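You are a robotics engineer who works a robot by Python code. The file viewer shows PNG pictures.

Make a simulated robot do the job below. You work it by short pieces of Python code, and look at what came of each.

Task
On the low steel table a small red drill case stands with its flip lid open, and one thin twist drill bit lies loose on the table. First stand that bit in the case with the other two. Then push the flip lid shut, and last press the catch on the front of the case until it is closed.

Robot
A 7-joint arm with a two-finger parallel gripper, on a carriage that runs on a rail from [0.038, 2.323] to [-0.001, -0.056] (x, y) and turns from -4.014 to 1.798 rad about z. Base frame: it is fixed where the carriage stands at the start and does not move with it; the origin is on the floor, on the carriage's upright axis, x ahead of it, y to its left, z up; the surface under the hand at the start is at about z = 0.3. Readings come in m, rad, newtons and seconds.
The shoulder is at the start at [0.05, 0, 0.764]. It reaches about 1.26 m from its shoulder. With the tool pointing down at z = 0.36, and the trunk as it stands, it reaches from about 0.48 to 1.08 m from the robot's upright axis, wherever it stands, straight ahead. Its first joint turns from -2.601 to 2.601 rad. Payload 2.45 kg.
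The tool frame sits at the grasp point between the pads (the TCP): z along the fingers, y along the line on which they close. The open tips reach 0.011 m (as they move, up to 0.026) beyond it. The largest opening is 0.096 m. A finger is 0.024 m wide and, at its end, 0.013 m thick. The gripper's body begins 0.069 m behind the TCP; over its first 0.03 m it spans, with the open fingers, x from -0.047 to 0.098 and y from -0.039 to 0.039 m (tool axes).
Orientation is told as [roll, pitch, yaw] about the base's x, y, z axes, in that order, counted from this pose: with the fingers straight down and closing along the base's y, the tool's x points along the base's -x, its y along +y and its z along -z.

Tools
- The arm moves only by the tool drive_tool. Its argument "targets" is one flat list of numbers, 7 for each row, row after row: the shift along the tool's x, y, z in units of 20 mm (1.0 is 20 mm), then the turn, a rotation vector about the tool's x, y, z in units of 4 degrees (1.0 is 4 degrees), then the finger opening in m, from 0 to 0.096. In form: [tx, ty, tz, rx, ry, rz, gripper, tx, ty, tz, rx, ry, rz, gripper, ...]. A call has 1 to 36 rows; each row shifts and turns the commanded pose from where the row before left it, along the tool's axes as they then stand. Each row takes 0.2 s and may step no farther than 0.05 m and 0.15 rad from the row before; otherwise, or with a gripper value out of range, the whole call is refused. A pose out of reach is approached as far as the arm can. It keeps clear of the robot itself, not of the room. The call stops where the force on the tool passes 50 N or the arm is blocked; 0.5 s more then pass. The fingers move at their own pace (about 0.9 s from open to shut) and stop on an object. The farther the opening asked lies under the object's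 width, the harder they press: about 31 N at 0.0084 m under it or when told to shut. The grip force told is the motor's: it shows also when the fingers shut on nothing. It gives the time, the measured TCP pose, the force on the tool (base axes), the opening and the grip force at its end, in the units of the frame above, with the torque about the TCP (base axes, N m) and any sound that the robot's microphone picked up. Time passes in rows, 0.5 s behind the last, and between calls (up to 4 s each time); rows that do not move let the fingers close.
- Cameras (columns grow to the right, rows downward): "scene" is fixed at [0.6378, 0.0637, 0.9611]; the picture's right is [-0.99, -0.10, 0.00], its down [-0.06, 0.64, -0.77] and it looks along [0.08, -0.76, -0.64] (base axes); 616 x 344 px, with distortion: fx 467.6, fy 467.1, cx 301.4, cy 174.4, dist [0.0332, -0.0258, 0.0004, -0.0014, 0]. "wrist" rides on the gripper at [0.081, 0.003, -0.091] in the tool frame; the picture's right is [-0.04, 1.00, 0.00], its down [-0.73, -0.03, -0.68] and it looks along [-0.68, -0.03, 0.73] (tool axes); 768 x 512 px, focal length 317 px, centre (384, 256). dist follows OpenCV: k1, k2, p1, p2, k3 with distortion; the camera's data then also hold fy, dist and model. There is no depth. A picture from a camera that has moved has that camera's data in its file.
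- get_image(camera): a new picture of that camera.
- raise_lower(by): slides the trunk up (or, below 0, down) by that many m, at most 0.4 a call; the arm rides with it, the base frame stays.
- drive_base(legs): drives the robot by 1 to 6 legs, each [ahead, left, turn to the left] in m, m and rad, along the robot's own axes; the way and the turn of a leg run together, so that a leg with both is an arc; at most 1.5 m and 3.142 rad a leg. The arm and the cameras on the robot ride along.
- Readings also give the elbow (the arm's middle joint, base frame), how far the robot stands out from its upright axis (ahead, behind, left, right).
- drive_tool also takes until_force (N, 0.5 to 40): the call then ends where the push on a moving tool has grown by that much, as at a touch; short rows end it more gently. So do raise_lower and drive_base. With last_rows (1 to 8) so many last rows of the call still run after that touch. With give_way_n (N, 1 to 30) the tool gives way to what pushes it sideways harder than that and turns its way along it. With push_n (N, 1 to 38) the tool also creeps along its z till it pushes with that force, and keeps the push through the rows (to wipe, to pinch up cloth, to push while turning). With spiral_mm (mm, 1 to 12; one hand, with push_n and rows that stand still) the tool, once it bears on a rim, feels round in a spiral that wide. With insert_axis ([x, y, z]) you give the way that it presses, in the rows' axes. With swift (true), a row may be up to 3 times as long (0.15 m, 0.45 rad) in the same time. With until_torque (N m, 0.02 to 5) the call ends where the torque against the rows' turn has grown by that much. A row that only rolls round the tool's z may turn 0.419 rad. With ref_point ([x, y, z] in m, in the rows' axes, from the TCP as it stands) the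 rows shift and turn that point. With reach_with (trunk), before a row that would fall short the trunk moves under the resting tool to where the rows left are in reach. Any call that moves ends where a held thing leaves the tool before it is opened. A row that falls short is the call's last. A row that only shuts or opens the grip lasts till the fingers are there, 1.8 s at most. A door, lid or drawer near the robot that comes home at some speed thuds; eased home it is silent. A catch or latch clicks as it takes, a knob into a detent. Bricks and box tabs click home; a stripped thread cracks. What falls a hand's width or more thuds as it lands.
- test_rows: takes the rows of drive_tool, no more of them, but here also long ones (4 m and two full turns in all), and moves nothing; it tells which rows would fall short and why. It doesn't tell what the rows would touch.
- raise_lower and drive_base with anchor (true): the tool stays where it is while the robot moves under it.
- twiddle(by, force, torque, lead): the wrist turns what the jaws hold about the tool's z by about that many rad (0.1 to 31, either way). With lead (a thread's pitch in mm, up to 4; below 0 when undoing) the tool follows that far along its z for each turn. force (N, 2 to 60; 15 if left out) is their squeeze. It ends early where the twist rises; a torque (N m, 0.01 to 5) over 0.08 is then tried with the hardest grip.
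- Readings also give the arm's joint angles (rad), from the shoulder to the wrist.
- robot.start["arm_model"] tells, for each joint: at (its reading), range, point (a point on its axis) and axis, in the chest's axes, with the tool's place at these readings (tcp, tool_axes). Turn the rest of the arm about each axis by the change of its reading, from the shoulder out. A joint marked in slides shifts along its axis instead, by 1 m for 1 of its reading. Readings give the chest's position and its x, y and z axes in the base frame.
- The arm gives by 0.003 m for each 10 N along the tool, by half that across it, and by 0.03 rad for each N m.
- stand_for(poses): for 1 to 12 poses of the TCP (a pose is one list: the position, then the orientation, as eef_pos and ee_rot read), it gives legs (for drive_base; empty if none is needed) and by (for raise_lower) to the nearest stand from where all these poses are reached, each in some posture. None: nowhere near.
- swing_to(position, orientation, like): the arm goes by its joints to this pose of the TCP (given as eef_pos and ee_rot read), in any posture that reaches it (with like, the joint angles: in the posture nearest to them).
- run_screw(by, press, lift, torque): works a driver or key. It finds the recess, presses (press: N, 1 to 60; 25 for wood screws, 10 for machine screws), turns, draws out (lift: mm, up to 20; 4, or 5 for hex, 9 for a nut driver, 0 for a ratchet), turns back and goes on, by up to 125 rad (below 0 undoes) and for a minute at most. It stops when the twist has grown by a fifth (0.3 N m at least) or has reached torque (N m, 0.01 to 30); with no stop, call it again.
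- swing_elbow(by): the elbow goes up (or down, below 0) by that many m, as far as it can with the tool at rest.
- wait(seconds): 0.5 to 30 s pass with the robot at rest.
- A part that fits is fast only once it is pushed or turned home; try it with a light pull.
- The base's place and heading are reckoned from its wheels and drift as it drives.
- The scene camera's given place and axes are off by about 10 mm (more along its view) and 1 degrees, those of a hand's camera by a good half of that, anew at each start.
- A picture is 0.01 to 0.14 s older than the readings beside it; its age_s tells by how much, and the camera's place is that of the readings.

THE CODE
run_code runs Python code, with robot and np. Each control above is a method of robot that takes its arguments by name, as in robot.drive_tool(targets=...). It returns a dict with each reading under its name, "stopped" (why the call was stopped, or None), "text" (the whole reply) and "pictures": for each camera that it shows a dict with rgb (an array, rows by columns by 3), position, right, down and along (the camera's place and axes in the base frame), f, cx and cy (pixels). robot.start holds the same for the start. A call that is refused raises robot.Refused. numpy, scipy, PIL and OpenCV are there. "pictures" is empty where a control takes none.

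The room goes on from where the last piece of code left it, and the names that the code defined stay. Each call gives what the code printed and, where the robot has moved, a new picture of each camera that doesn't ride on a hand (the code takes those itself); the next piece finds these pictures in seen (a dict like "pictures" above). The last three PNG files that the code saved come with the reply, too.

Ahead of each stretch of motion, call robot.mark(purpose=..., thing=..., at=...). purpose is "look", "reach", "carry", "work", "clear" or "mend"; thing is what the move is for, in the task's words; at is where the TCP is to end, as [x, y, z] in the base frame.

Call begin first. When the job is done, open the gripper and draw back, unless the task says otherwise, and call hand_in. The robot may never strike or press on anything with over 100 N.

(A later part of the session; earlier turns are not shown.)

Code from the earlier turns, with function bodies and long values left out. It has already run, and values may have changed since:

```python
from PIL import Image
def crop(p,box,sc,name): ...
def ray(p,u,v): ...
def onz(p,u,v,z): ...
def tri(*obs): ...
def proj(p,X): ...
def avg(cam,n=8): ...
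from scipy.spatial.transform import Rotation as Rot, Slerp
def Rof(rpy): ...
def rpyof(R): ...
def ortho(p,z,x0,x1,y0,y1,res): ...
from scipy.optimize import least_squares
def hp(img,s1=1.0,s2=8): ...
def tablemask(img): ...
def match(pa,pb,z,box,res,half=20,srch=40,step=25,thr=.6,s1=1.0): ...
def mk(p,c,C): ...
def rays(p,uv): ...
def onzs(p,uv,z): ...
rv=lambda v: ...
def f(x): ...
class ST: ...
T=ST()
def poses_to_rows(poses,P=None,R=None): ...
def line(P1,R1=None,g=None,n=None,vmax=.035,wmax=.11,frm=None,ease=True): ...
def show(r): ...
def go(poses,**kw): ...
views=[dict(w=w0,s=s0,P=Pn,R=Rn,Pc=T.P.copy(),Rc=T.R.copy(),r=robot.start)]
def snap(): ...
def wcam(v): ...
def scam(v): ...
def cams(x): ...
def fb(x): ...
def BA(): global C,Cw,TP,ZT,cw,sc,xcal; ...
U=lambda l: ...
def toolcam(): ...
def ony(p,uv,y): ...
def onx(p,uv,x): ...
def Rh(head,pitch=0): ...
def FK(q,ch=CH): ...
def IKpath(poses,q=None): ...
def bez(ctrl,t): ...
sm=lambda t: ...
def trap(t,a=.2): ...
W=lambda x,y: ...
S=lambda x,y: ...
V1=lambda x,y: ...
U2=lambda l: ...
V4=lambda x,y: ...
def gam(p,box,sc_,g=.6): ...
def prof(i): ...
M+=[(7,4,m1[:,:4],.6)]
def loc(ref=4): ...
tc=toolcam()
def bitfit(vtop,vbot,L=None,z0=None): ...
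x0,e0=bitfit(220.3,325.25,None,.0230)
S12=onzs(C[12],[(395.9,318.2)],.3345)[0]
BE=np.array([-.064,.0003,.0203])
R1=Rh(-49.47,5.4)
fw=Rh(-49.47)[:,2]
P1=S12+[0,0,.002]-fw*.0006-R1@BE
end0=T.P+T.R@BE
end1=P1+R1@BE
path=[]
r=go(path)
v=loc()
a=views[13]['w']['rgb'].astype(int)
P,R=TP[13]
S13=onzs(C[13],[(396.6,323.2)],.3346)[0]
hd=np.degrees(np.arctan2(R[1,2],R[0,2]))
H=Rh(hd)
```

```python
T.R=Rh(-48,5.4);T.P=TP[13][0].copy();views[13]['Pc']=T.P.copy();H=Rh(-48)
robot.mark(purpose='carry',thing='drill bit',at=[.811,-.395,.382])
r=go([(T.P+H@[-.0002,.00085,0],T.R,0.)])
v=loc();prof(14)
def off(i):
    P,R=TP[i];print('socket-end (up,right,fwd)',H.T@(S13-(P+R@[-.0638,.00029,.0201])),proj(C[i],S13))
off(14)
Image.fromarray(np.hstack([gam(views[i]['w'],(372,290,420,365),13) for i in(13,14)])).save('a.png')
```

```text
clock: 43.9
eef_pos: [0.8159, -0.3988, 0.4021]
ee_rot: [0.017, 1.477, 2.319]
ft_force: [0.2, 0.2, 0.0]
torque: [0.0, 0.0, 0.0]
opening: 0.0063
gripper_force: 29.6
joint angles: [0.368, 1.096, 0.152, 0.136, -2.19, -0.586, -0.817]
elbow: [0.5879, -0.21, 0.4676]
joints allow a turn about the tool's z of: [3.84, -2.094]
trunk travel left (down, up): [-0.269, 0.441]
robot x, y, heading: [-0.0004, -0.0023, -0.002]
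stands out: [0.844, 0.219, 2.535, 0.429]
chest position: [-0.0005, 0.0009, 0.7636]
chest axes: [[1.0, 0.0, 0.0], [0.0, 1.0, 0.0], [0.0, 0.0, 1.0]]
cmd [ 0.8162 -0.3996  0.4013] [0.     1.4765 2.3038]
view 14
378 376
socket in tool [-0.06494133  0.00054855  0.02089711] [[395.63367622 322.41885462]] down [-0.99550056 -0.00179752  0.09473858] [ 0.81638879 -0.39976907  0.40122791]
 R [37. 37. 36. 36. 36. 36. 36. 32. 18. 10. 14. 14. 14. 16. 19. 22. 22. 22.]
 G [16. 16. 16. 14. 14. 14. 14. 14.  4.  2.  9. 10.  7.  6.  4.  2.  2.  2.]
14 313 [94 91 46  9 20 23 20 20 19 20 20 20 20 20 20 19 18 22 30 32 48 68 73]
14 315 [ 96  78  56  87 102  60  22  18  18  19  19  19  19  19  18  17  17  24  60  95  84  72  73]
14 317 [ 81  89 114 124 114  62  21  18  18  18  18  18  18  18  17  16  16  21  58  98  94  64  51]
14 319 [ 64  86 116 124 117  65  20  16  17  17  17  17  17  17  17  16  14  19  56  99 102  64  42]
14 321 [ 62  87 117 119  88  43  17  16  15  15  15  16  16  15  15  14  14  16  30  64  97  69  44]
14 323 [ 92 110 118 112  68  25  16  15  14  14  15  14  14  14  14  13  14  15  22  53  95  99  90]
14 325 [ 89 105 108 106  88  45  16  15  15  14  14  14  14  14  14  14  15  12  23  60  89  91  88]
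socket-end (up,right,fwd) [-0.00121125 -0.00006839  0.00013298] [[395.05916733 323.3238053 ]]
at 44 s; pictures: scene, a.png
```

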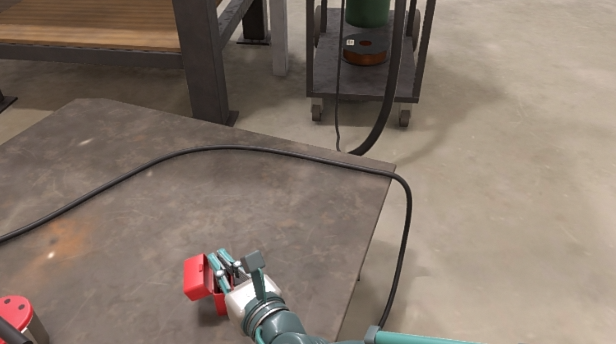

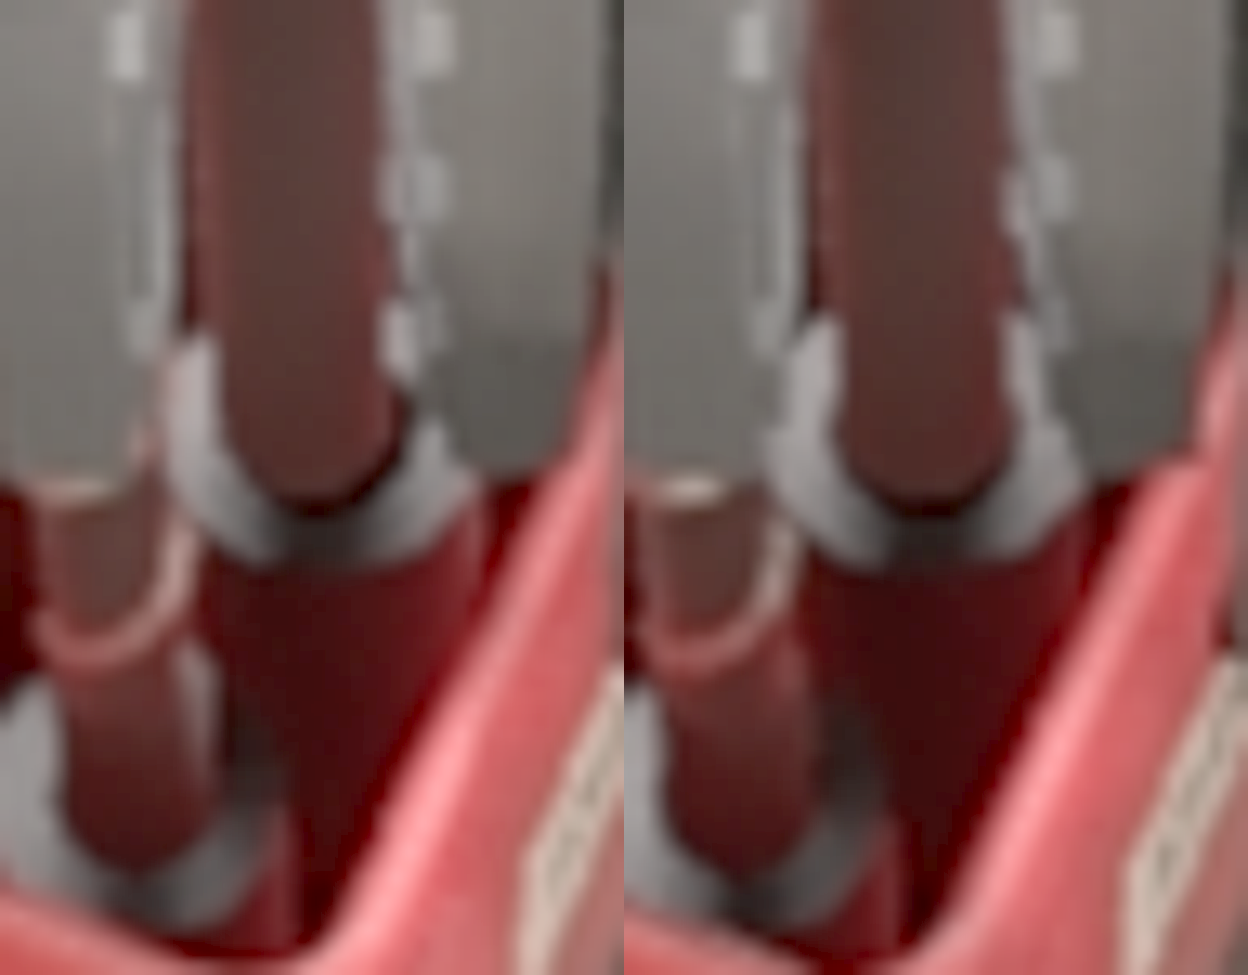

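```python
Pa=T.P.copy();Ra=T.R.copy()
path=[(Pa+H@[-d,0,-min(d,.0015)*.1],Ra,0.) for d in np.arange(1,9)*.0005]
r=go(path,until_force=3)
v=loc();prof(15);off(15)
Image.fromarray(np.hstack([gam(views[i]['w'],(372,290,420,365),13) for i in(14,15)])).save('a.png')
```

```text
clock: 45.7
eef_pos: [0.8159, -0.3994, 0.3987]
ee_rot: [0.019, 1.479, 2.321]
ft_force: [0.4, 0.4, 0.4]
torque: [-0.04, -0.03, 0.01]
opening: 0.0063
gripper_force: 29.8
joint angles: [0.368, 1.094, 0.152, 0.136, -2.194, -0.586, -0.813]
elbow: [0.5892, -0.2074, 0.4674]
joints allow a turn about the tool's z of: [3.84, -2.094]
trunk travel left (down, up): [-0.269, 0.441]
robot x, y, heading: [-0.0004, -0.0023, -0.002]
stands out: [0.844, 0.219, 2.535, 0.43]
chest position: [-0.0005, 0.0009, 0.7636]
chest axes: [[1.0, 0.0, 0.0], [0.0, 1.0, 0.0], [0.0, 0.0, 1.0]]
stopped in row 7: the force on the tool changed by as much as was asked; the commanded pose now lies on the row's line, as far along as the tool got
cmd [ 0.8161 -0.3995  0.3973] [0.     1.4765 2.3038]
view 15
375 373
socket in tool [-0.06377338 -0.00001592  0.02107481] [[394.56213664 320.92909588]] down [-0.99560734 -0.00215684  0.0936022 ] [ 0.81574838 -0.39975859  0.39996592]
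 R [40. 38. 38. 38. 38. 37. 36. 33. 24. 20. 20. 23. 24. 26. 27. 27. 27. 26.]
 G [17. 16. 16. 16. 15. 14. 15. 14. 10. 10. 11. 10.  5.  2.  2.  3.  3.  2.]
15 313 [ 97  98  94 114  96  50  21  20  20  21  20  21  21  20  19  18  18  31  56  64  63  72  76]
15 315 [ 97  94 120 125 103  54  21  19  20  20  20  19  19  19  18  17  17  31  74 110  98  78  78]
15 317 [ 85  94 122 121  88  44  20  18  19  18  19  18  18  17  17  17  16  29  70 108 103  70  54]
15 319 [ 66  90 116  85  37  22  19  17  18  18  18  18  18  17  16  16  15  28  68 108 106  66  45]
15 321 [ 65  94 114  69  20  21  19  16  16  16  16  16  16  16  15  14  14  21  58 101 101  66  45]
15 323 [ 88 102 110  79  34  19  17  16  16  16  15  16  15  14  14  13  14  27  63  93  94  86  75]
15 325 [ 94 100 100  88  59  29  16  16  15  15  14  15  15  14  13  14  20  39  64  79  83  78  67]
socket-end (up,right,fwd) [ 0.0000346  -0.00056763  0.00049484] [[394.10055262 321.61794758]]
at 46 s; pictures: scene, a.png
```

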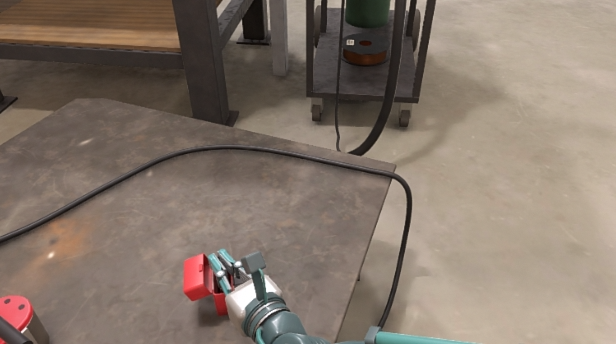

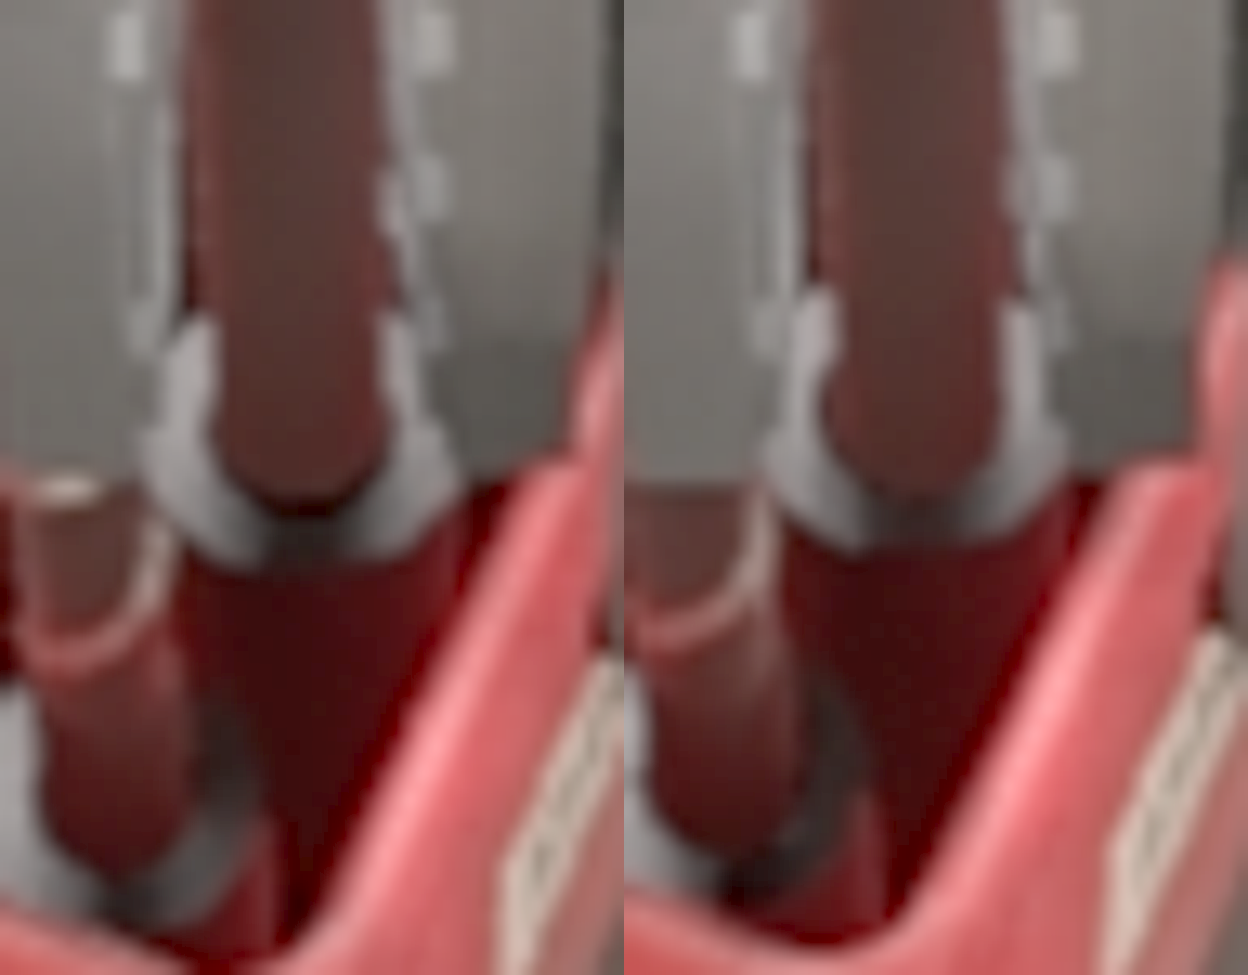

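```python
T.P=Pa+H@[-.0015,0,-.00015];T.R=Ra.copy();views[15]['Pc']=T.P.copy();Pa=T.P.copy()
steps=[(-.0001,-.0002,.0002),(-.0002,-.0004,.0004),(-.0003,-.0005,.0006),(-.0005,-.0006,.0008),(-.0008,-.0006,.0009),(-.0012,-.0006,.0009),(-.0017,-.0006,.0009),(-.0023,-.0005,.0008),(-.003,-.0005,.0006)]
r=go([(Pa+H@s_,Ra,0.) for s_ in steps],until_force=7)
v=loc();prof(16);off(16)
Image.fromarray(np.hstack([gam(views[i]['w'],(372,290,420,365),13) for i in(15,16)])).save('a.png')
```

```text
clock: 47.7
eef_pos: [0.8174, -0.3998, 0.3999]
ee_rot: [0.024, 1.48, 2.33]
ft_force: [0.2, 0.1, 6.7]
torque: [-0.07, -0.06, -0.01]
opening: 0.0063
gripper_force: 30.0
joint angles: [0.368, 1.094, 0.152, 0.138, -2.199, -0.592, -0.808]
elbow: [0.5903, -0.2086, 0.4662]
joints allow a turn about the tool's z of: [3.84, -2.094]
trunk travel left (down, up): [-0.269, 0.441]
robot x, y, heading: [-0.0004, -0.0023, -0.002]
stands out: [0.845, 0.219, 2.535, 0.429]
chest position: [-0.0008, 0.001, 0.7637]
chest axes: [[1.0, 0.0, 0.0005], [0.0, 1.0, -0.0002], [-0.0005, 0.0002, 1.0]]
cmd [ 0.8169 -0.3996  0.3968] [0.     1.4765 2.3038]
view 16
371 367
socket in tool [-0.0636101   0.00050081  0.02058013] [[395.51336055 321.43447466]] down [-0.99589584 -0.00274635  0.09046512] [ 0.81634293 -0.39958898  0.39970945]
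 R [38. 36. 36. 35. 35. 34. 34. 30. 18. 17. 16. 16. 19. 20. 22. 23. 23. 24.]
 G [16. 15. 14. 14. 13. 12. 14. 12.  5. 10. 11. 10.  8.  4.  2.  2.  2.  2.]
16 313 [92 94 54 54 70 44 20 19 19 20 20 20 20 20 19 18 18 30 56 68 63 69 75]
16 315 [ 89  84 101 121 112  61  21  18  18  18  18  19  19  19  18  17  16  29  70 106  95  75  75]
16 317 [ 78  91 119 124 110  59  21  18  18  18  18  18  18  17  17  16  16  27  67 105  99  66  52]
16 319 [ 64  87 119 119  83  39  18  16  17  16  17  16  16  16  16  15  14  18  48  92 103  68  45]
16 321 [ 63  87 118 116  63  22  16  15  15  15  15  15  15  15  14  14  14  15  24  59  95  68  45]
16 323 [ 87 101 110 104  66  28  16  14  14  14  14  14  14  14  14  13  14  16  28  57  82  82  74]
16 325 [77 93 98 98 89 52 21 14 13 13 13 12 13 14 13 13 13 18 40 70 81 77 74]
socket-end (up,right,fwd) [ 0.00024626 -0.00005145  0.00001711] [[395.05285475 322.12427725]]
at 48 s; pictures: scene, a.png
```

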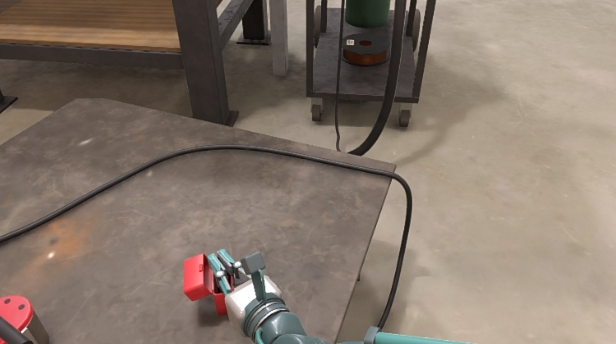

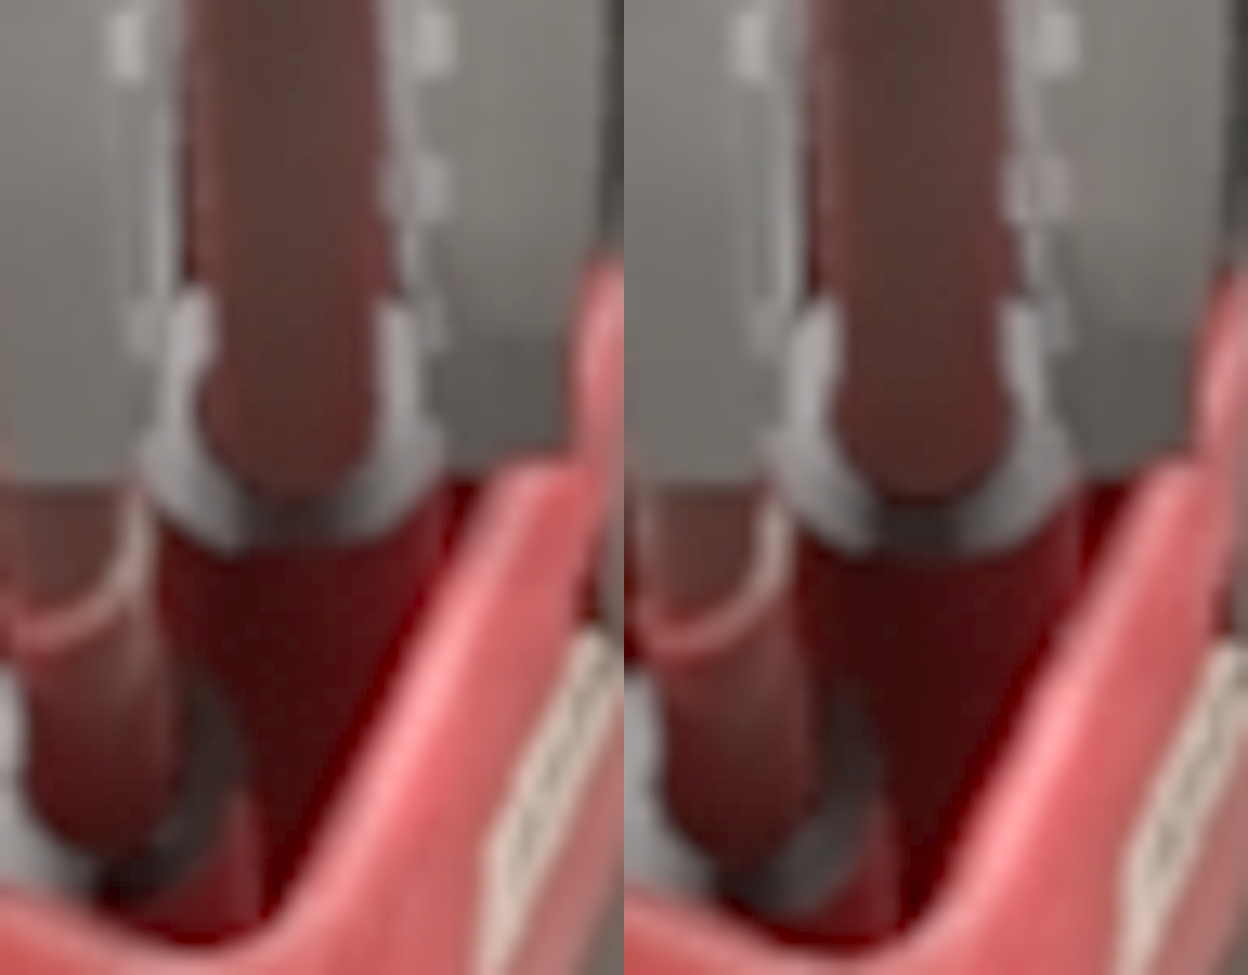

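```python
Pa=T.P.copy()
steps=[(.0007,0,.0002),(.0012,0,.0005),(.0013,0,.0008),(.0013,0,.0011),(.0010,0,.0013),(.0006,0,.0013)]
r=go([(Pa+H@s_,Ra,0.) for s_ in steps])
v=loc();prof(17);off(17);print(H.T@r['ft_force'])
Image.fromarray(np.hstack([gam(views[i]['w'],(372,290,420,365),13) for i in(16,17)])).save('a.png')
```

```text
clock: 49.0
eef_pos: [0.8156, -0.4006, 0.4001]
ee_rot: [0.025, 1.477, 2.329]
ft_force: [-1.4, 0.9, 4.1]
torque: [0.0, 0.0, -0.01]
opening: 0.0063
gripper_force: 29.9
joint angles: [0.368, 1.094, 0.154, 0.138, -2.194, -0.588, -0.815]
elbow: [0.5869, -0.2083, 0.4677]
joints allow a turn about the tool's z of: [3.84, -2.094]
trunk travel left (down, up): [-0.269, 0.441]
robot x, y, heading: [-0.0004, -0.0023, -0.002]
stands out: [0.845, 0.219, 2.535, 0.43]
chest position: [-0.0008, 0.001, 0.7636]
chest axes: [[1.0, 0.0, 0.0004], [0.0, 1.0, -0.0002], [-0.0004, 0.0002, 1.0]]
cmd [ 0.8177 -0.4006  0.3974] [0.     1.4765 2.3038]
view 17
376 373
socket in tool [-0.06347402  0.00042004  0.02001042] [[395.38117728 322.15820389]] down [-0.99566683 -0.00273926  0.09295194] [ 0.81676162 -0.40017742  0.39955783]
 R [38. 38. 38. 36. 36. 35. 35. 32. 21. 12. 16. 17. 17. 20. 22. 24. 24. 24.]
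 G [18. 17. 16. 16. 15. 15. 15. 14.  8.  4. 10. 11. 10.  7.  4.  3.  2.  2.]
17 313 [98 96 48 22 42 32 22 22 22 21 21 20 21 20 20 19 19 23 34 40 52 72 76]
17 315 [ 99  85  80 110 101  54  23  20  21  20  20  20  19  19  19  18  17  31  71 105  92  76  76]
17 317 [ 84  93 119 126 110  60  23  20  21  19  18  19  19  18  17  16  16  29  69 107 101  67  53]
17 319 [ 65  88 119 122 100  53  22  20  20  19  18  18  18  17  16  15  15  22  59 104 107  67  44]
17 321 [ 66  89 118 116  67  29  20  18  17  18  17  17  16  16  15  14  15  16  28  65  98  69  45]
17 323 [ 87 101 111 101  55  27  21  17  16  16  15  16  15  15  14  14  15  17  28  61  94  93  85]
17 325 [86 92 98 97 73 35 18 18 17 15 15 15 15 14 14 14 14 17 36 68 86 84 83]
socket-end (up,right,fwd) [ 0.00043326 -0.0001328  -0.00053711] [[394.91913865 322.85297317]]
[ 4.1         0.43818521 -1.60561319]
at 49 s; pictures: scene, a.png
```

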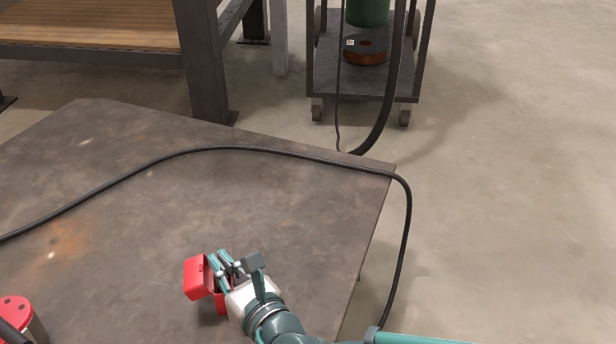

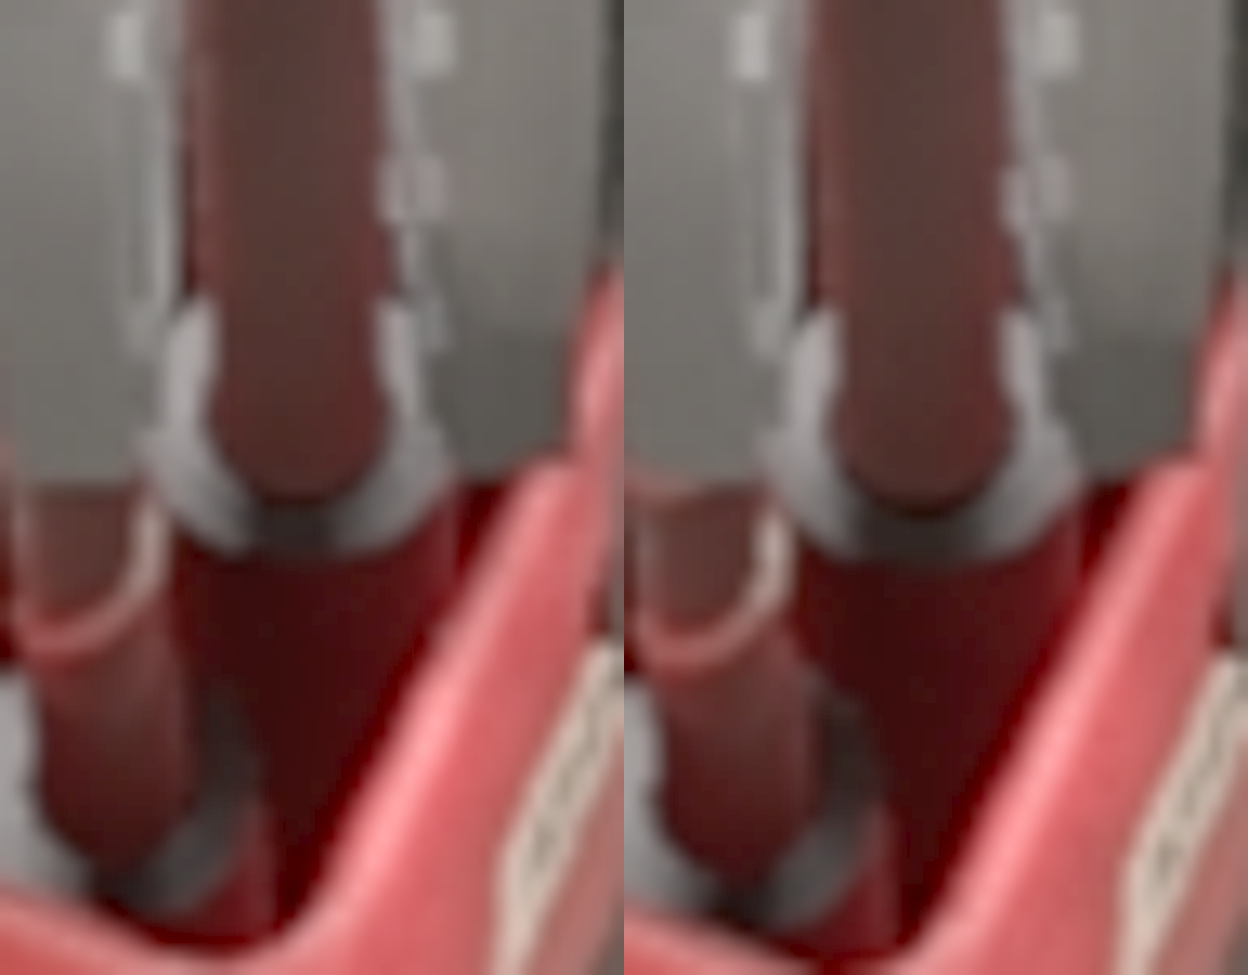

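```python
robot.mark(purpose='work',thing='drill bit into its socket in the case',at=[.811,-.395,.382])
BE=np.array([-.0638,.0003,.0201]);E=T.P+T.R@BE
path=[]
for t in np.arange(1,15)/14:
    k=float(trap(t));R=Rh(-48,5.4-6.8*k);path.append((E+H@[-.0008*k,0,-.0002*k]-R@BE,R,0.))
r=go(path,until_force=12)
v=loc();prof(18);off(18);print(H.T@r['ft_force'])
Image.fromarray(np.hstack([gam(views[i]['w'],(372,290,420,365),13) for i in(17,18)])).save('a.png')
```

```text
clock: 52.0
eef_pos: [0.8118, -0.3943, 0.3941]
ee_rot: [-3.094, 1.548, -0.79]
ft_force: [-0.1, -0.4, -1.2]
torque: [0.02, 0.01, 0.0]
opening: 0.0063
gripper_force: 30.3
joint angles: [0.363, 1.056, 0.157, 0.141, -2.358, -0.702, -0.66]
elbow: [0.5852, -0.2029, 0.4358]
joints allow a turn about the tool's z of: [3.665, -2.269]
trunk travel left (down, up): [-0.269, 0.441]
robot x, y, heading: [-0.0004, -0.0023, -0.002]
stands out: [0.84, 0.219, 2.535, 0.424]
chest position: [-0.0005, 0.0009, 0.7636]
chest axes: [[1.0, 0.0, 0.0], [0.0, 1.0, 0.0], [0.0, 0.0, 1.0]]
cmd [ 0.8125 -0.3947  0.3945] [-3.1416  1.5464 -0.8378]
view 18
366 359
socket in tool [-0.06042059  0.00052724  0.01956686] [[395.51137414 319.53308851]] down [-0.99981093 -0.000728   -0.01943129] [ 0.81223657 -0.39521728  0.39442857]
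 R [30. 30. 28. 26. 22. 28. 46. 52. 51. 50. 30. 14. 16. 17. 17. 16. 16. 16.]
 G [10. 10.  9.  8.  8. 16. 38. 46. 46. 44. 21.  3.  2.  3.  4.  3.  3.  2.]
18 313 [ 54  63  88 101  78  37  12  12  13  14  13  13  14  14  14  14  14  24  53  77  74  79  83]
18 315 [ 50  70 104 106  81  38  12  11  11  12  12  12  12  13  13  13  14  23  52  79  77  78  83]
18 317 [ 58  75 105 104  60  21  10   9  10  10  11  12  12  12  12  11  12  17  39  68  75  64  58]
18 319 [ 63  79 104  94  48  14   9   9  10  10  10  11  11  11  11  11  12  14  23  48  72  60  51]
18 321 [ 62  82 103  98  54  17   9   8   9   9  10  10  10  11  11  10  11  12  24  51  69  58  48]
18 323 [ 86  97 100  95  74  46  20   7   6   8   8   9   9  10   9   9  12  28  48  63  69  70  67]
18 325 [ 69  93 100  96  91  84  73  53  32  23  19  14  11  12  16  24  37  49  58  63  66  60  43]
socket-end (up,right,fwd) [ 0.00356859 -0.0000267  -0.00107673] [[395.03683897 320.0442818 ]]
[-1.2         0.34196673  0.23034487]
at 52 s; pictures: scene, a.png
```

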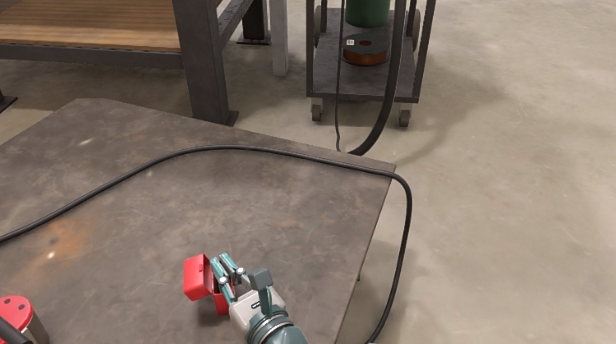

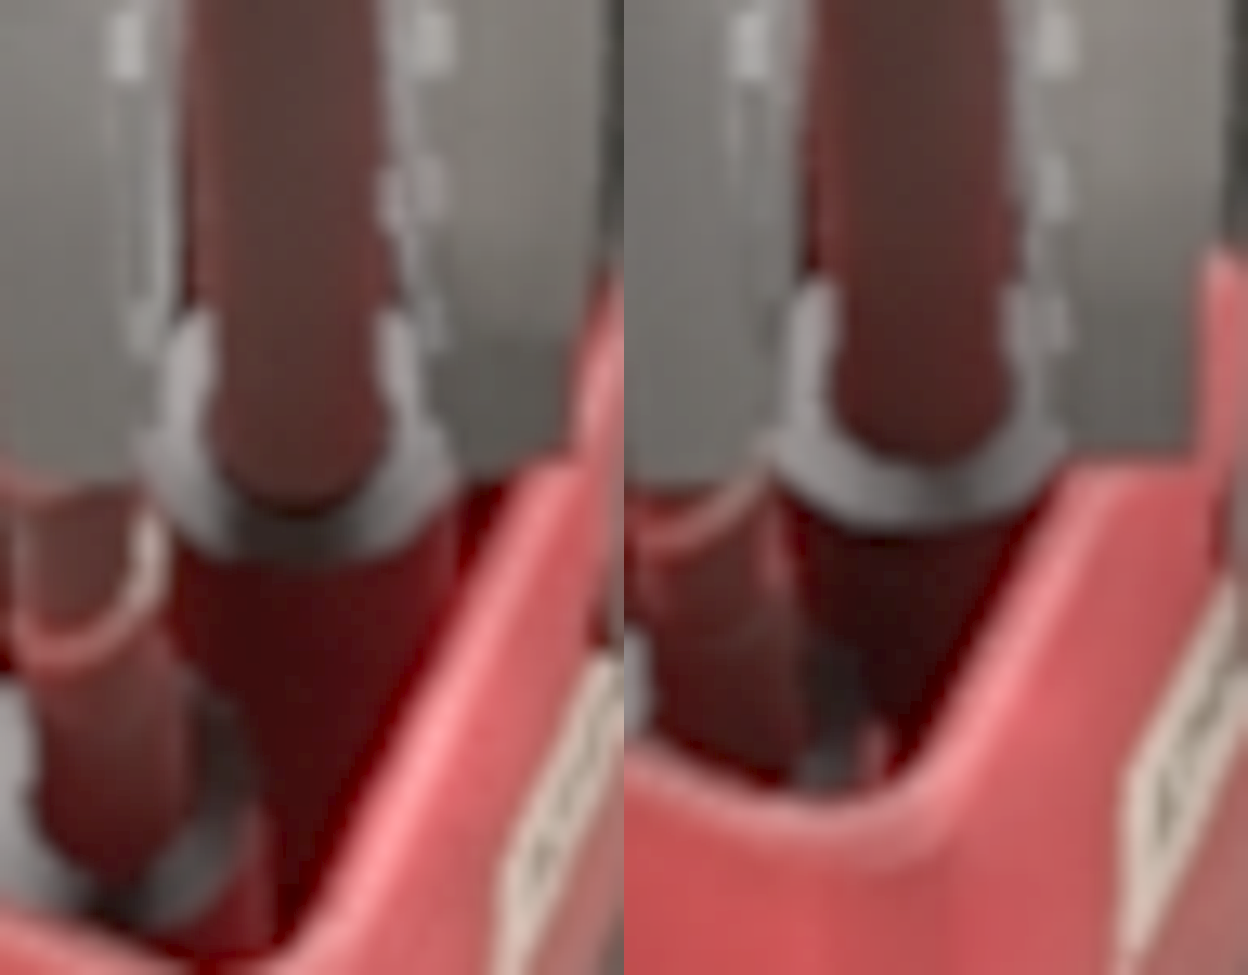

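```python
robot.mark(purpose='carry',thing='drill bit',at=[.8125,-.3947,.3825])
r=go(line(T.P+[0,0,-.012],n=8,ease=False),until_force=5)
v=loc();off(19);print(H.T@r['ft_force'])
crop(v['w'],(330,190,460,380),6,'a.png');crop(v['s'],(170,220,300,344),7,'b.png')
```

```text
clock: 53.8
eef_pos: [0.8123, -0.3947, 0.3839]
ee_rot: [-3.084, 1.55, -0.778]
ft_force: [-0.2, -0.4, 1.6]
torque: [0.01, -0.02, 0.02]
opening: 0.0063
gripper_force: 29.8
joint angles: [0.363, 1.044, 0.159, 0.145, -2.368, -0.712, -0.646]
elbow: [0.5844, -0.2043, 0.4271]
joints allow a turn about the tool's z of: [3.665, -2.269]
trunk travel left (down, up): [-0.269, 0.441]
robot x, y, heading: [-0.0004, -0.0023, -0.002]
stands out: [0.84, 0.218, 2.535, 0.425]
chest position: [-0.0006, 0.0009, 0.7636]
chest axes: [[1.0, 0.0, 0.0001], [0.0, 1.0, -0.0001], [-0.0001, 0.0001, 1.0]]
cmd [ 0.8125 -0.3947  0.3825] [-3.1416  1.5464 -0.8378]
view 19
345 342
socket in tool [-0.05013616  0.00056617  0.01956804] [[395.2842198  307.72725377]] down [-0.99974656  0.00097715 -0.02249146] [ 0.81233097 -0.39528506  0.38398389]
socket-end (up,right,fwd) [ 0.01394814  0.00010237 -0.0013841 ] [[394.93199392 308.19896309]]
[1.6        0.41628121 0.16343181]
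at 54 s; pictures: scene, a.png, b.png
```

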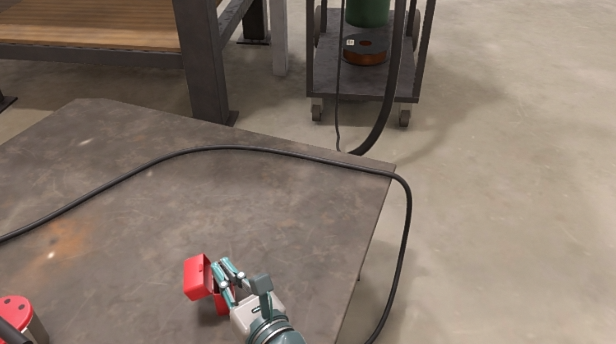

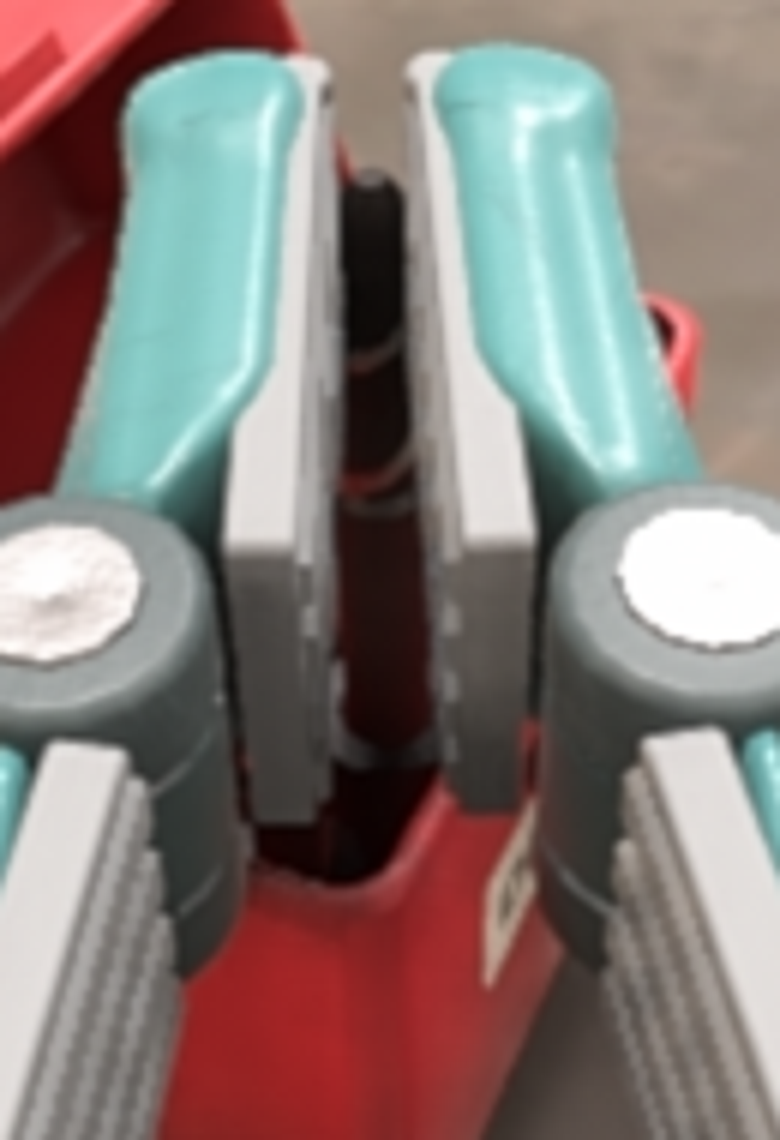

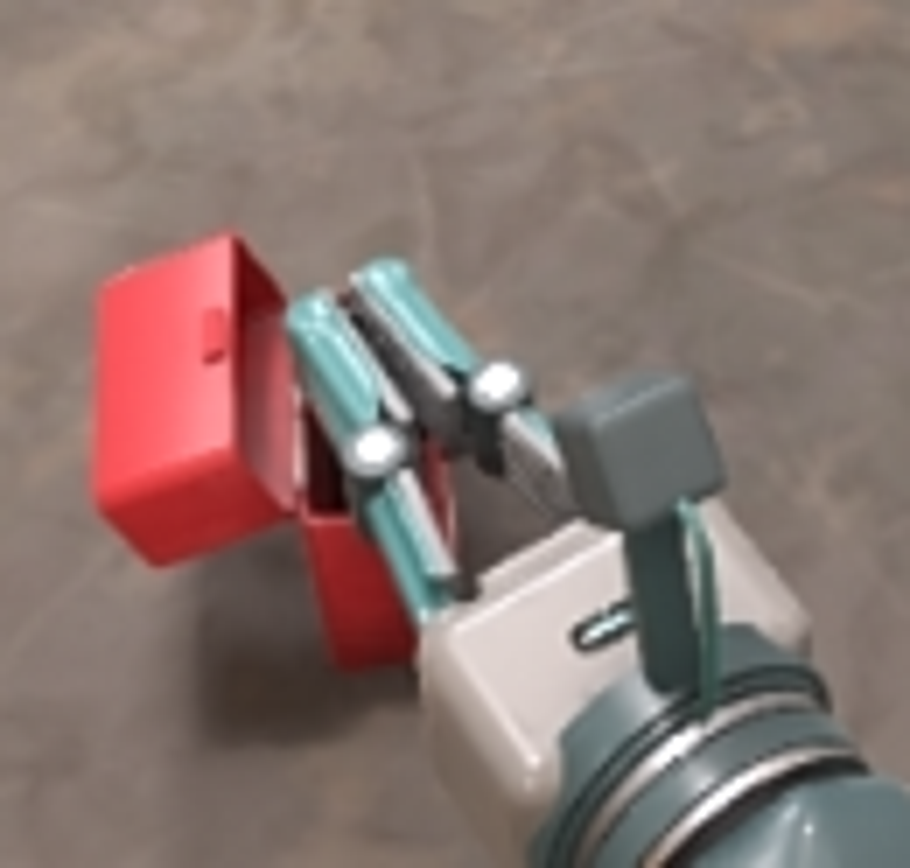

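```python
robot.mark(purpose='clear',thing='drill bit',at=[.8125,-.3947,.385])
p=T.P+[0,0,.0022]
r=go([(p,T.R,0.),(p,T.R,.013),(p,T.R,.013)])
v=loc();print(H.T@r['ft_force'])
Image.fromarray(gam(v['w'],(310,190,480,380),6,.7)).save('a.png');crop(v['s'],(170,220,300,344),7,'b.png')
P,R=TP[20]
for z in(.37,.375,.38,.385,.39):print(z,(proj(C[20],np.r_[S13[:2],z])-[310,190])*6)
```

```text
clock: 54.9
eef_pos: [0.8121, -0.3948, 0.3844]
ee_rot: [-3.045, 1.544, -0.742]
ft_force: [-0.6, -0.6, 1.4]
mean force: [-0.35, -0.54, 1.68]
torque: [0.01, -0.03, -0.01]
opening: 0.0129
gripper_force: 0.0
joint angles: [0.363, 1.044, 0.159, 0.145, -2.37, -0.714, -0.644]
elbow: [0.5844, -0.2043, 0.4271]
joints allow a turn about the tool's z of: [3.665, -2.269]
trunk travel left (down, up): [-0.269, 0.441]
robot x, y, heading: [-0.0004, -0.0023, -0.002]
stands out: [0.843, 0.219, 2.535, 0.428]
chest position: [-0.0006, 0.0009, 0.7636]
chest axes: [[1.0, 0.0, 0.0002], [0.0, 1.0, 0.0], [-0.0002, 0.0, 1.0]]
cmd [ 0.8125 -0.3947  0.3847] [-3.1416  1.5464 -0.8378]
view 20
349 343
socket in tool [-0.05057782  0.00039735  0.01944528] [[394.97410959 308.45346532]] down [-0.99966534  0.00208677 -0.02578472] [ 0.81214153 -0.39538584  0.38436034]
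[1.4        0.84736526 0.04440853]
0.37 [[498.19937222 405.67605125]]
0.375 [[496.5889429 353.6400728]]
0.38 [[494.89816403 299.00785052]]
0.385 [[493.12086841 241.58011066]]
0.39 [[491.25024114 181.13665042]]
at 55 s; pictures: scene, a.png, b.png
```

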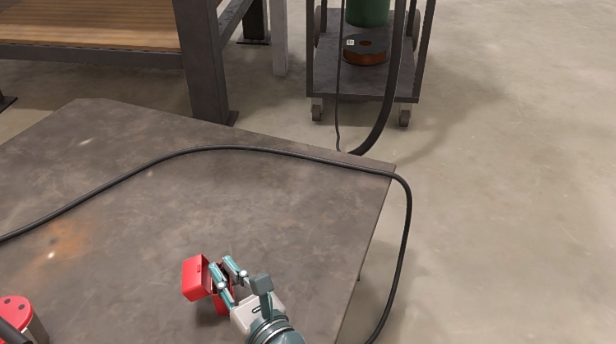

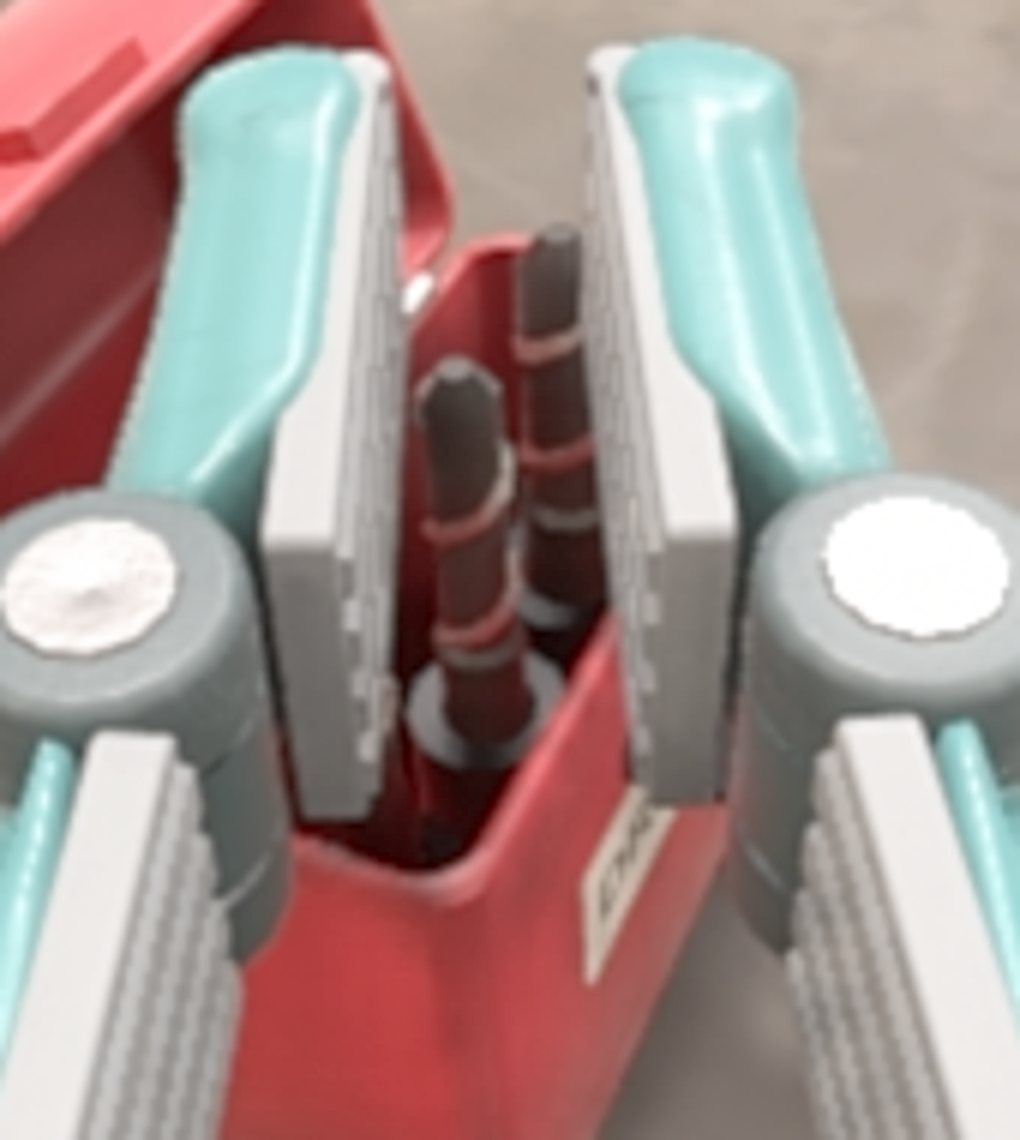

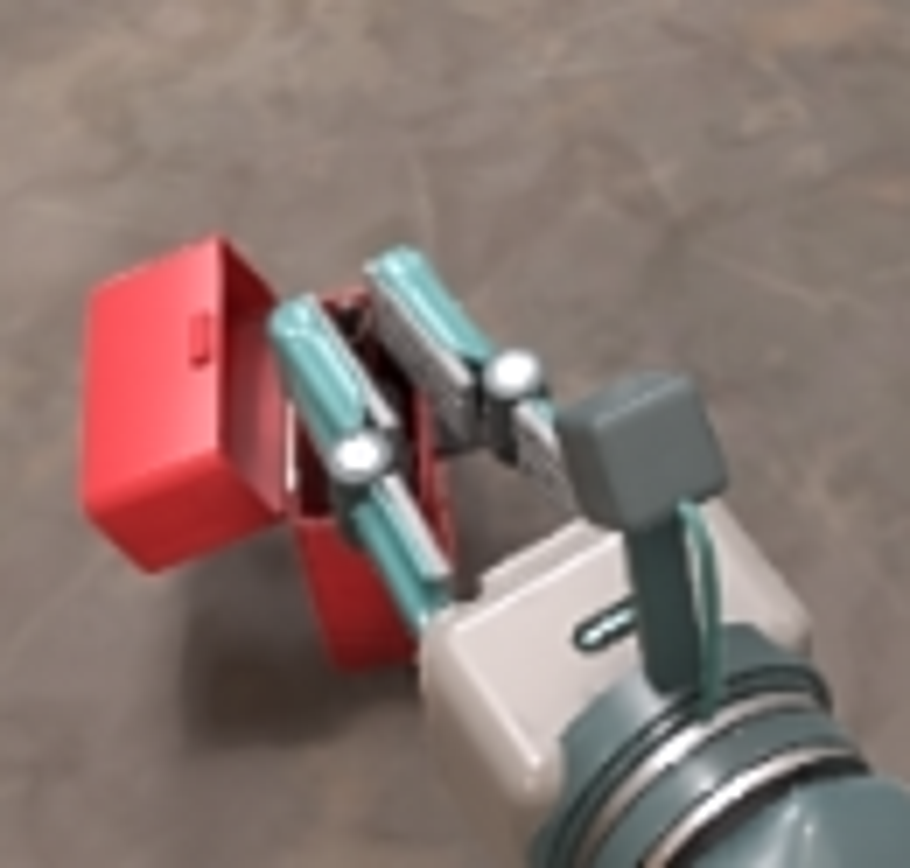

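```python
O=np.r_[S13[:2],0];hb=16.
def CF():
    h=np.radians(hb);return np.array([np.cos(h),np.sin(h),0]),np.array([-np.sin(h),np.cos(h),0])
def cpt(b,z,r_=0): bb,rr=CF();return O+bb*b+rr*r_+[0,0,z]
def tocase(X): bb,rr=CF();X=np.atleast_2d(X)-O;return np.stack([X@bb,X@rr,X[:,2]],1)
def Rv(tilt=0): return rv(CF()[1]*np.radians(tilt))@Rh(hb-90,90)
print(Rv(20)[:,2])
TIP=np.array([0,0,.026])
pre=[(T.P+H@s_,T.R,.013) for s_ in[(.0002,.001,0),(.0005,.002,0),(.0012,.003,0),(.003,.0033,0),(.007,.0033,0)]]
t0=pre[-1][0]+T.R@TIP;t1=cpt(.086,.405);R1=Rv(20)
w=Rot.from_matrix(T.R.T@R1).as_rotvec();print(np.linalg.norm(w));n=28
path=[]
for t in np.arange(1,n+1)/n:
    R=T.R@rv(w*trap(t,.15));k=1-(1-t)**1.5
    path.append((bez([t0,t0+[0,0,.05],t1+[-.02,0,.045],t1],k)-R@TIP,R,.013))
Q=IKpath(pre+path)
for (P,R,g),q in zip(pre+path,Q): print(tocase(P+R@TIP).round(3),(P+R@[0,0,-.2166]).round(3),q.round(2))
print(robot.test_rows(targets=poses_to_rows(pre+path))['text'])
```

```text
[-0.32877086 -0.09427353 -0.93969262]
1.7468113353327581
[[ 0.002 -0.005  0.386]] [ 0.667 -0.234  0.38 ] [ 0.36  1.04  0.16  0.14 -2.37 -0.71 -0.65]
[[ 0.001 -0.005  0.386]] [ 0.666 -0.235  0.38 ] [ 0.36  1.04  0.16  0.14 -2.37 -0.71 -0.65]
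[[ 0.    -0.006  0.387]] [ 0.665 -0.236  0.381] [ 0.37  1.04  0.16  0.14 -2.37 -0.71 -0.65]
[[ 0.    -0.006  0.388]] [ 0.665 -0.236  0.382] [ 0.37  1.05  0.16  0.14 -2.37 -0.71 -0.65]
[[ 0.    -0.006  0.392]] [ 0.665 -0.236  0.386] [ 0.37  1.05  0.16  0.14 -2.37 -0.71 -0.65]
[[ 0.001 -0.006  0.4  ]] [ 0.666 -0.235  0.396] [ 0.36  1.06  0.15  0.14 -2.34 -0.69 -0.68]
[[ 0.002 -0.006  0.407]] [ 0.669 -0.233  0.409] [ 0.36  1.08  0.15  0.14 -2.29 -0.67 -0.73]
[[ 0.005 -0.005  0.413]] [ 0.675 -0.23   0.424] [ 0.35  1.1   0.15  0.14 -2.19 -0.65 -0.81]
[[ 0.008 -0.005  0.418]] [ 0.682 -0.226  0.443] [ 0.34  1.13  0.15  0.13 -2.05 -0.62 -0.93]
[[ 0.011 -0.004  0.422]] [ 0.692 -0.222  0.464] [ 0.33  1.16  0.15  0.13 -1.88 -0.6  -1.08]
[[ 0.015 -0.004  0.426]] [ 0.703 -0.219  0.484] [ 0.32  1.19  0.15  0.13 -1.7  -0.6  -1.24]
[[ 0.02  -0.003  0.429]] [ 0.715 -0.218  0.503] [ 0.32  1.21  0.15  0.14 -1.53 -0.62 -1.39]
[[ 0.024 -0.002  0.431]] [ 0.728 -0.217  0.521] [ 0.31  1.24  0.15  0.14 -1.37 -0.65 -1.53]
[[ 0.029 -0.002  0.433]] [ 0.741 -0.217  0.538] [ 0.3   1.27  0.16  0.14 -1.23 -0.69 -1.65]
[[ 0.034 -0.001  0.434]] [ 0.755 -0.218  0.553] [ 0.3   1.29  0.16  0.15 -1.11 -0.73 -1.76]
[[ 0.039 -0.001  0.435]] [ 0.77  -0.22   0.568] [ 0.3   1.32  0.17  0.15 -1.   -0.79 -1.85]
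[[ 0.044 -0.     0.435]] [ 0.785 -0.224  0.581] [ 0.3   1.34  0.17  0.16 -0.9  -0.85 -1.92]
[[0.048 0.    0.434]] [ 0.801 -0.228  0.593] [ 0.29  1.36  0.18  0.16 -0.82 -0.91 -1.98]
[[0.053 0.001 0.433]] [ 0.816 -0.234  0.604] [ 0.3   1.37  0.19  0.17 -0.75 -0.98 -2.03]
[[0.057 0.001 0.432]] [ 0.832 -0.24   0.614] [ 0.3   1.39  0.19  0.18 -0.69 -1.04 -2.07]
[[0.061 0.001 0.431]] [ 0.848 -0.248  0.622] [ 0.3   1.4   0.2   0.19 -0.63 -1.11 -2.1 ]
[[0.065 0.001 0.429]] [ 0.863 -0.256  0.629] [ 0.3   1.41  0.21  0.19 -0.58 -1.17 -2.13]
[[0.068 0.001 0.427]] [ 0.879 -0.266  0.634] [ 0.31  1.42  0.22  0.2  -0.53 -1.24 -2.15]
[[0.071 0.001 0.424]] [ 0.894 -0.276  0.639] [ 0.32  1.43  0.23  0.21 -0.48 -1.3  -2.17]
[[0.074 0.001 0.422]] [ 0.909 -0.287  0.642] [ 0.32  1.44  0.23  0.22 -0.44 -1.36 -2.19]
[[0.077 0.001 0.419]] [ 0.923 -0.299  0.644] [ 0.33  1.44  0.24  0.23 -0.4  -1.43 -2.2 ]
[[0.079 0.001 0.417]] [ 0.937 -0.311  0.644] [ 0.34  1.44  0.25  0.24 -0.36 -1.49 -2.21]
[[0.081 0.001 0.414]] [ 0.951 -0.324  0.644] [ 0.35  1.45  0.26  0.25 -0.32 -1.55 -2.22]
[[0.082 0.001 0.412]] [ 0.964 -0.337  0.642] [ 0.35  1.45  0.27  0.25 -0.28 -1.61 -2.22]
[[0.084 0.001 0.41 ]] [ 0.974 -0.349  0.639] [ 0.36  1.45  0.27  0.26 -0.25 -1.66 -2.22]
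[[0.085 0.    0.408]] [ 0.982 -0.357  0.636] [ 0.37  1.44  0.28  0.27 -0.23 -1.69 -2.22]
[[0.086 0.    0.406]] [ 0.986 -0.362  0.634] [ 0.37  1.44  0.28  0.27 -0.22 -1.71 -2.22]
[[ 0.086 -0.     0.405]] [ 0.988 -0.364  0.633] [ 0.37  1.44  0.28  0.27 -0.21 -1.72 -2.22]
every row is in reach
at 55 s; pictures: scene
```

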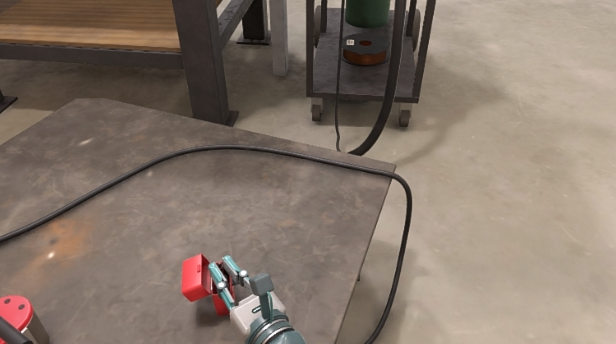

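```python
robot.mark(purpose='reach',thing='flip lid',at=[float(k) for k in cpt(.08,.36)-R1@TIP])
r=go(pre+path)
v=snap();i=len(views)-1
m1=match(wcam(v),C[4],ZT,(.6,1.15,-.7,-.15),.001,half=18,srch=10,step=16,thr=.65,s1=1.3)
m2=match(wcam(v),C[0],ZT,(.76,1.2,-.6,-.05),.001,half=18,srch=10,step=16,thr=.65,s1=1.3)
M+=[(i,4,m1[:,:4],.6),(i,0,m2[:,:4],.6)]
import io,contextlib
with contextlib.redirect_stdout(io.StringIO()): BA()
print(TP[i][0],T.P)
Image.fromarray(v['w']['rgb']).resize((1536,1024),Image.BICUBIC).save('a.png');crop(v['s'],(150,220,270,330),9,'b.png')
```

```text
clock: 61.9
eef_pos: [0.9155, -0.3844, 0.4307]
ee_rot: [0.348, 0.004, 1.852]
ft_force: [-1.2, -0.6, 1.2]
torque: [0.0, -0.01, 0.02]
opening: 0.0129
gripper_force: 0.0
joint angles: [0.37, 1.442, 0.284, 0.269, -0.215, -1.717, -2.224]
elbow: [0.8942, -0.3259, 0.645]
joints allow a turn about the tool's z of: [5.236, -0.698]
trunk travel left (down, up): [-0.269, 0.441]
robot x, y, heading: [-0.0004, -0.0023, -0.002]
stands out: [1.044, 0.218, 2.535, 0.48]
chest position: [-0.0005, 0.0009, 0.7636]
chest axes: [[1.0, 0.0, 0.0], [0.0, 1.0, 0.0], [0.0, 0.0, 1.0]]
cmd [ 0.9168 -0.3843  0.4294] [0.3491 0.     1.85  ]
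view 21
56 52
131 121
[ 0.91602588 -0.38438752  0.42886574] [ 0.91679122 -0.38431343  0.42943201]
at 62 s; pictures: scene, a.png, b.png
```

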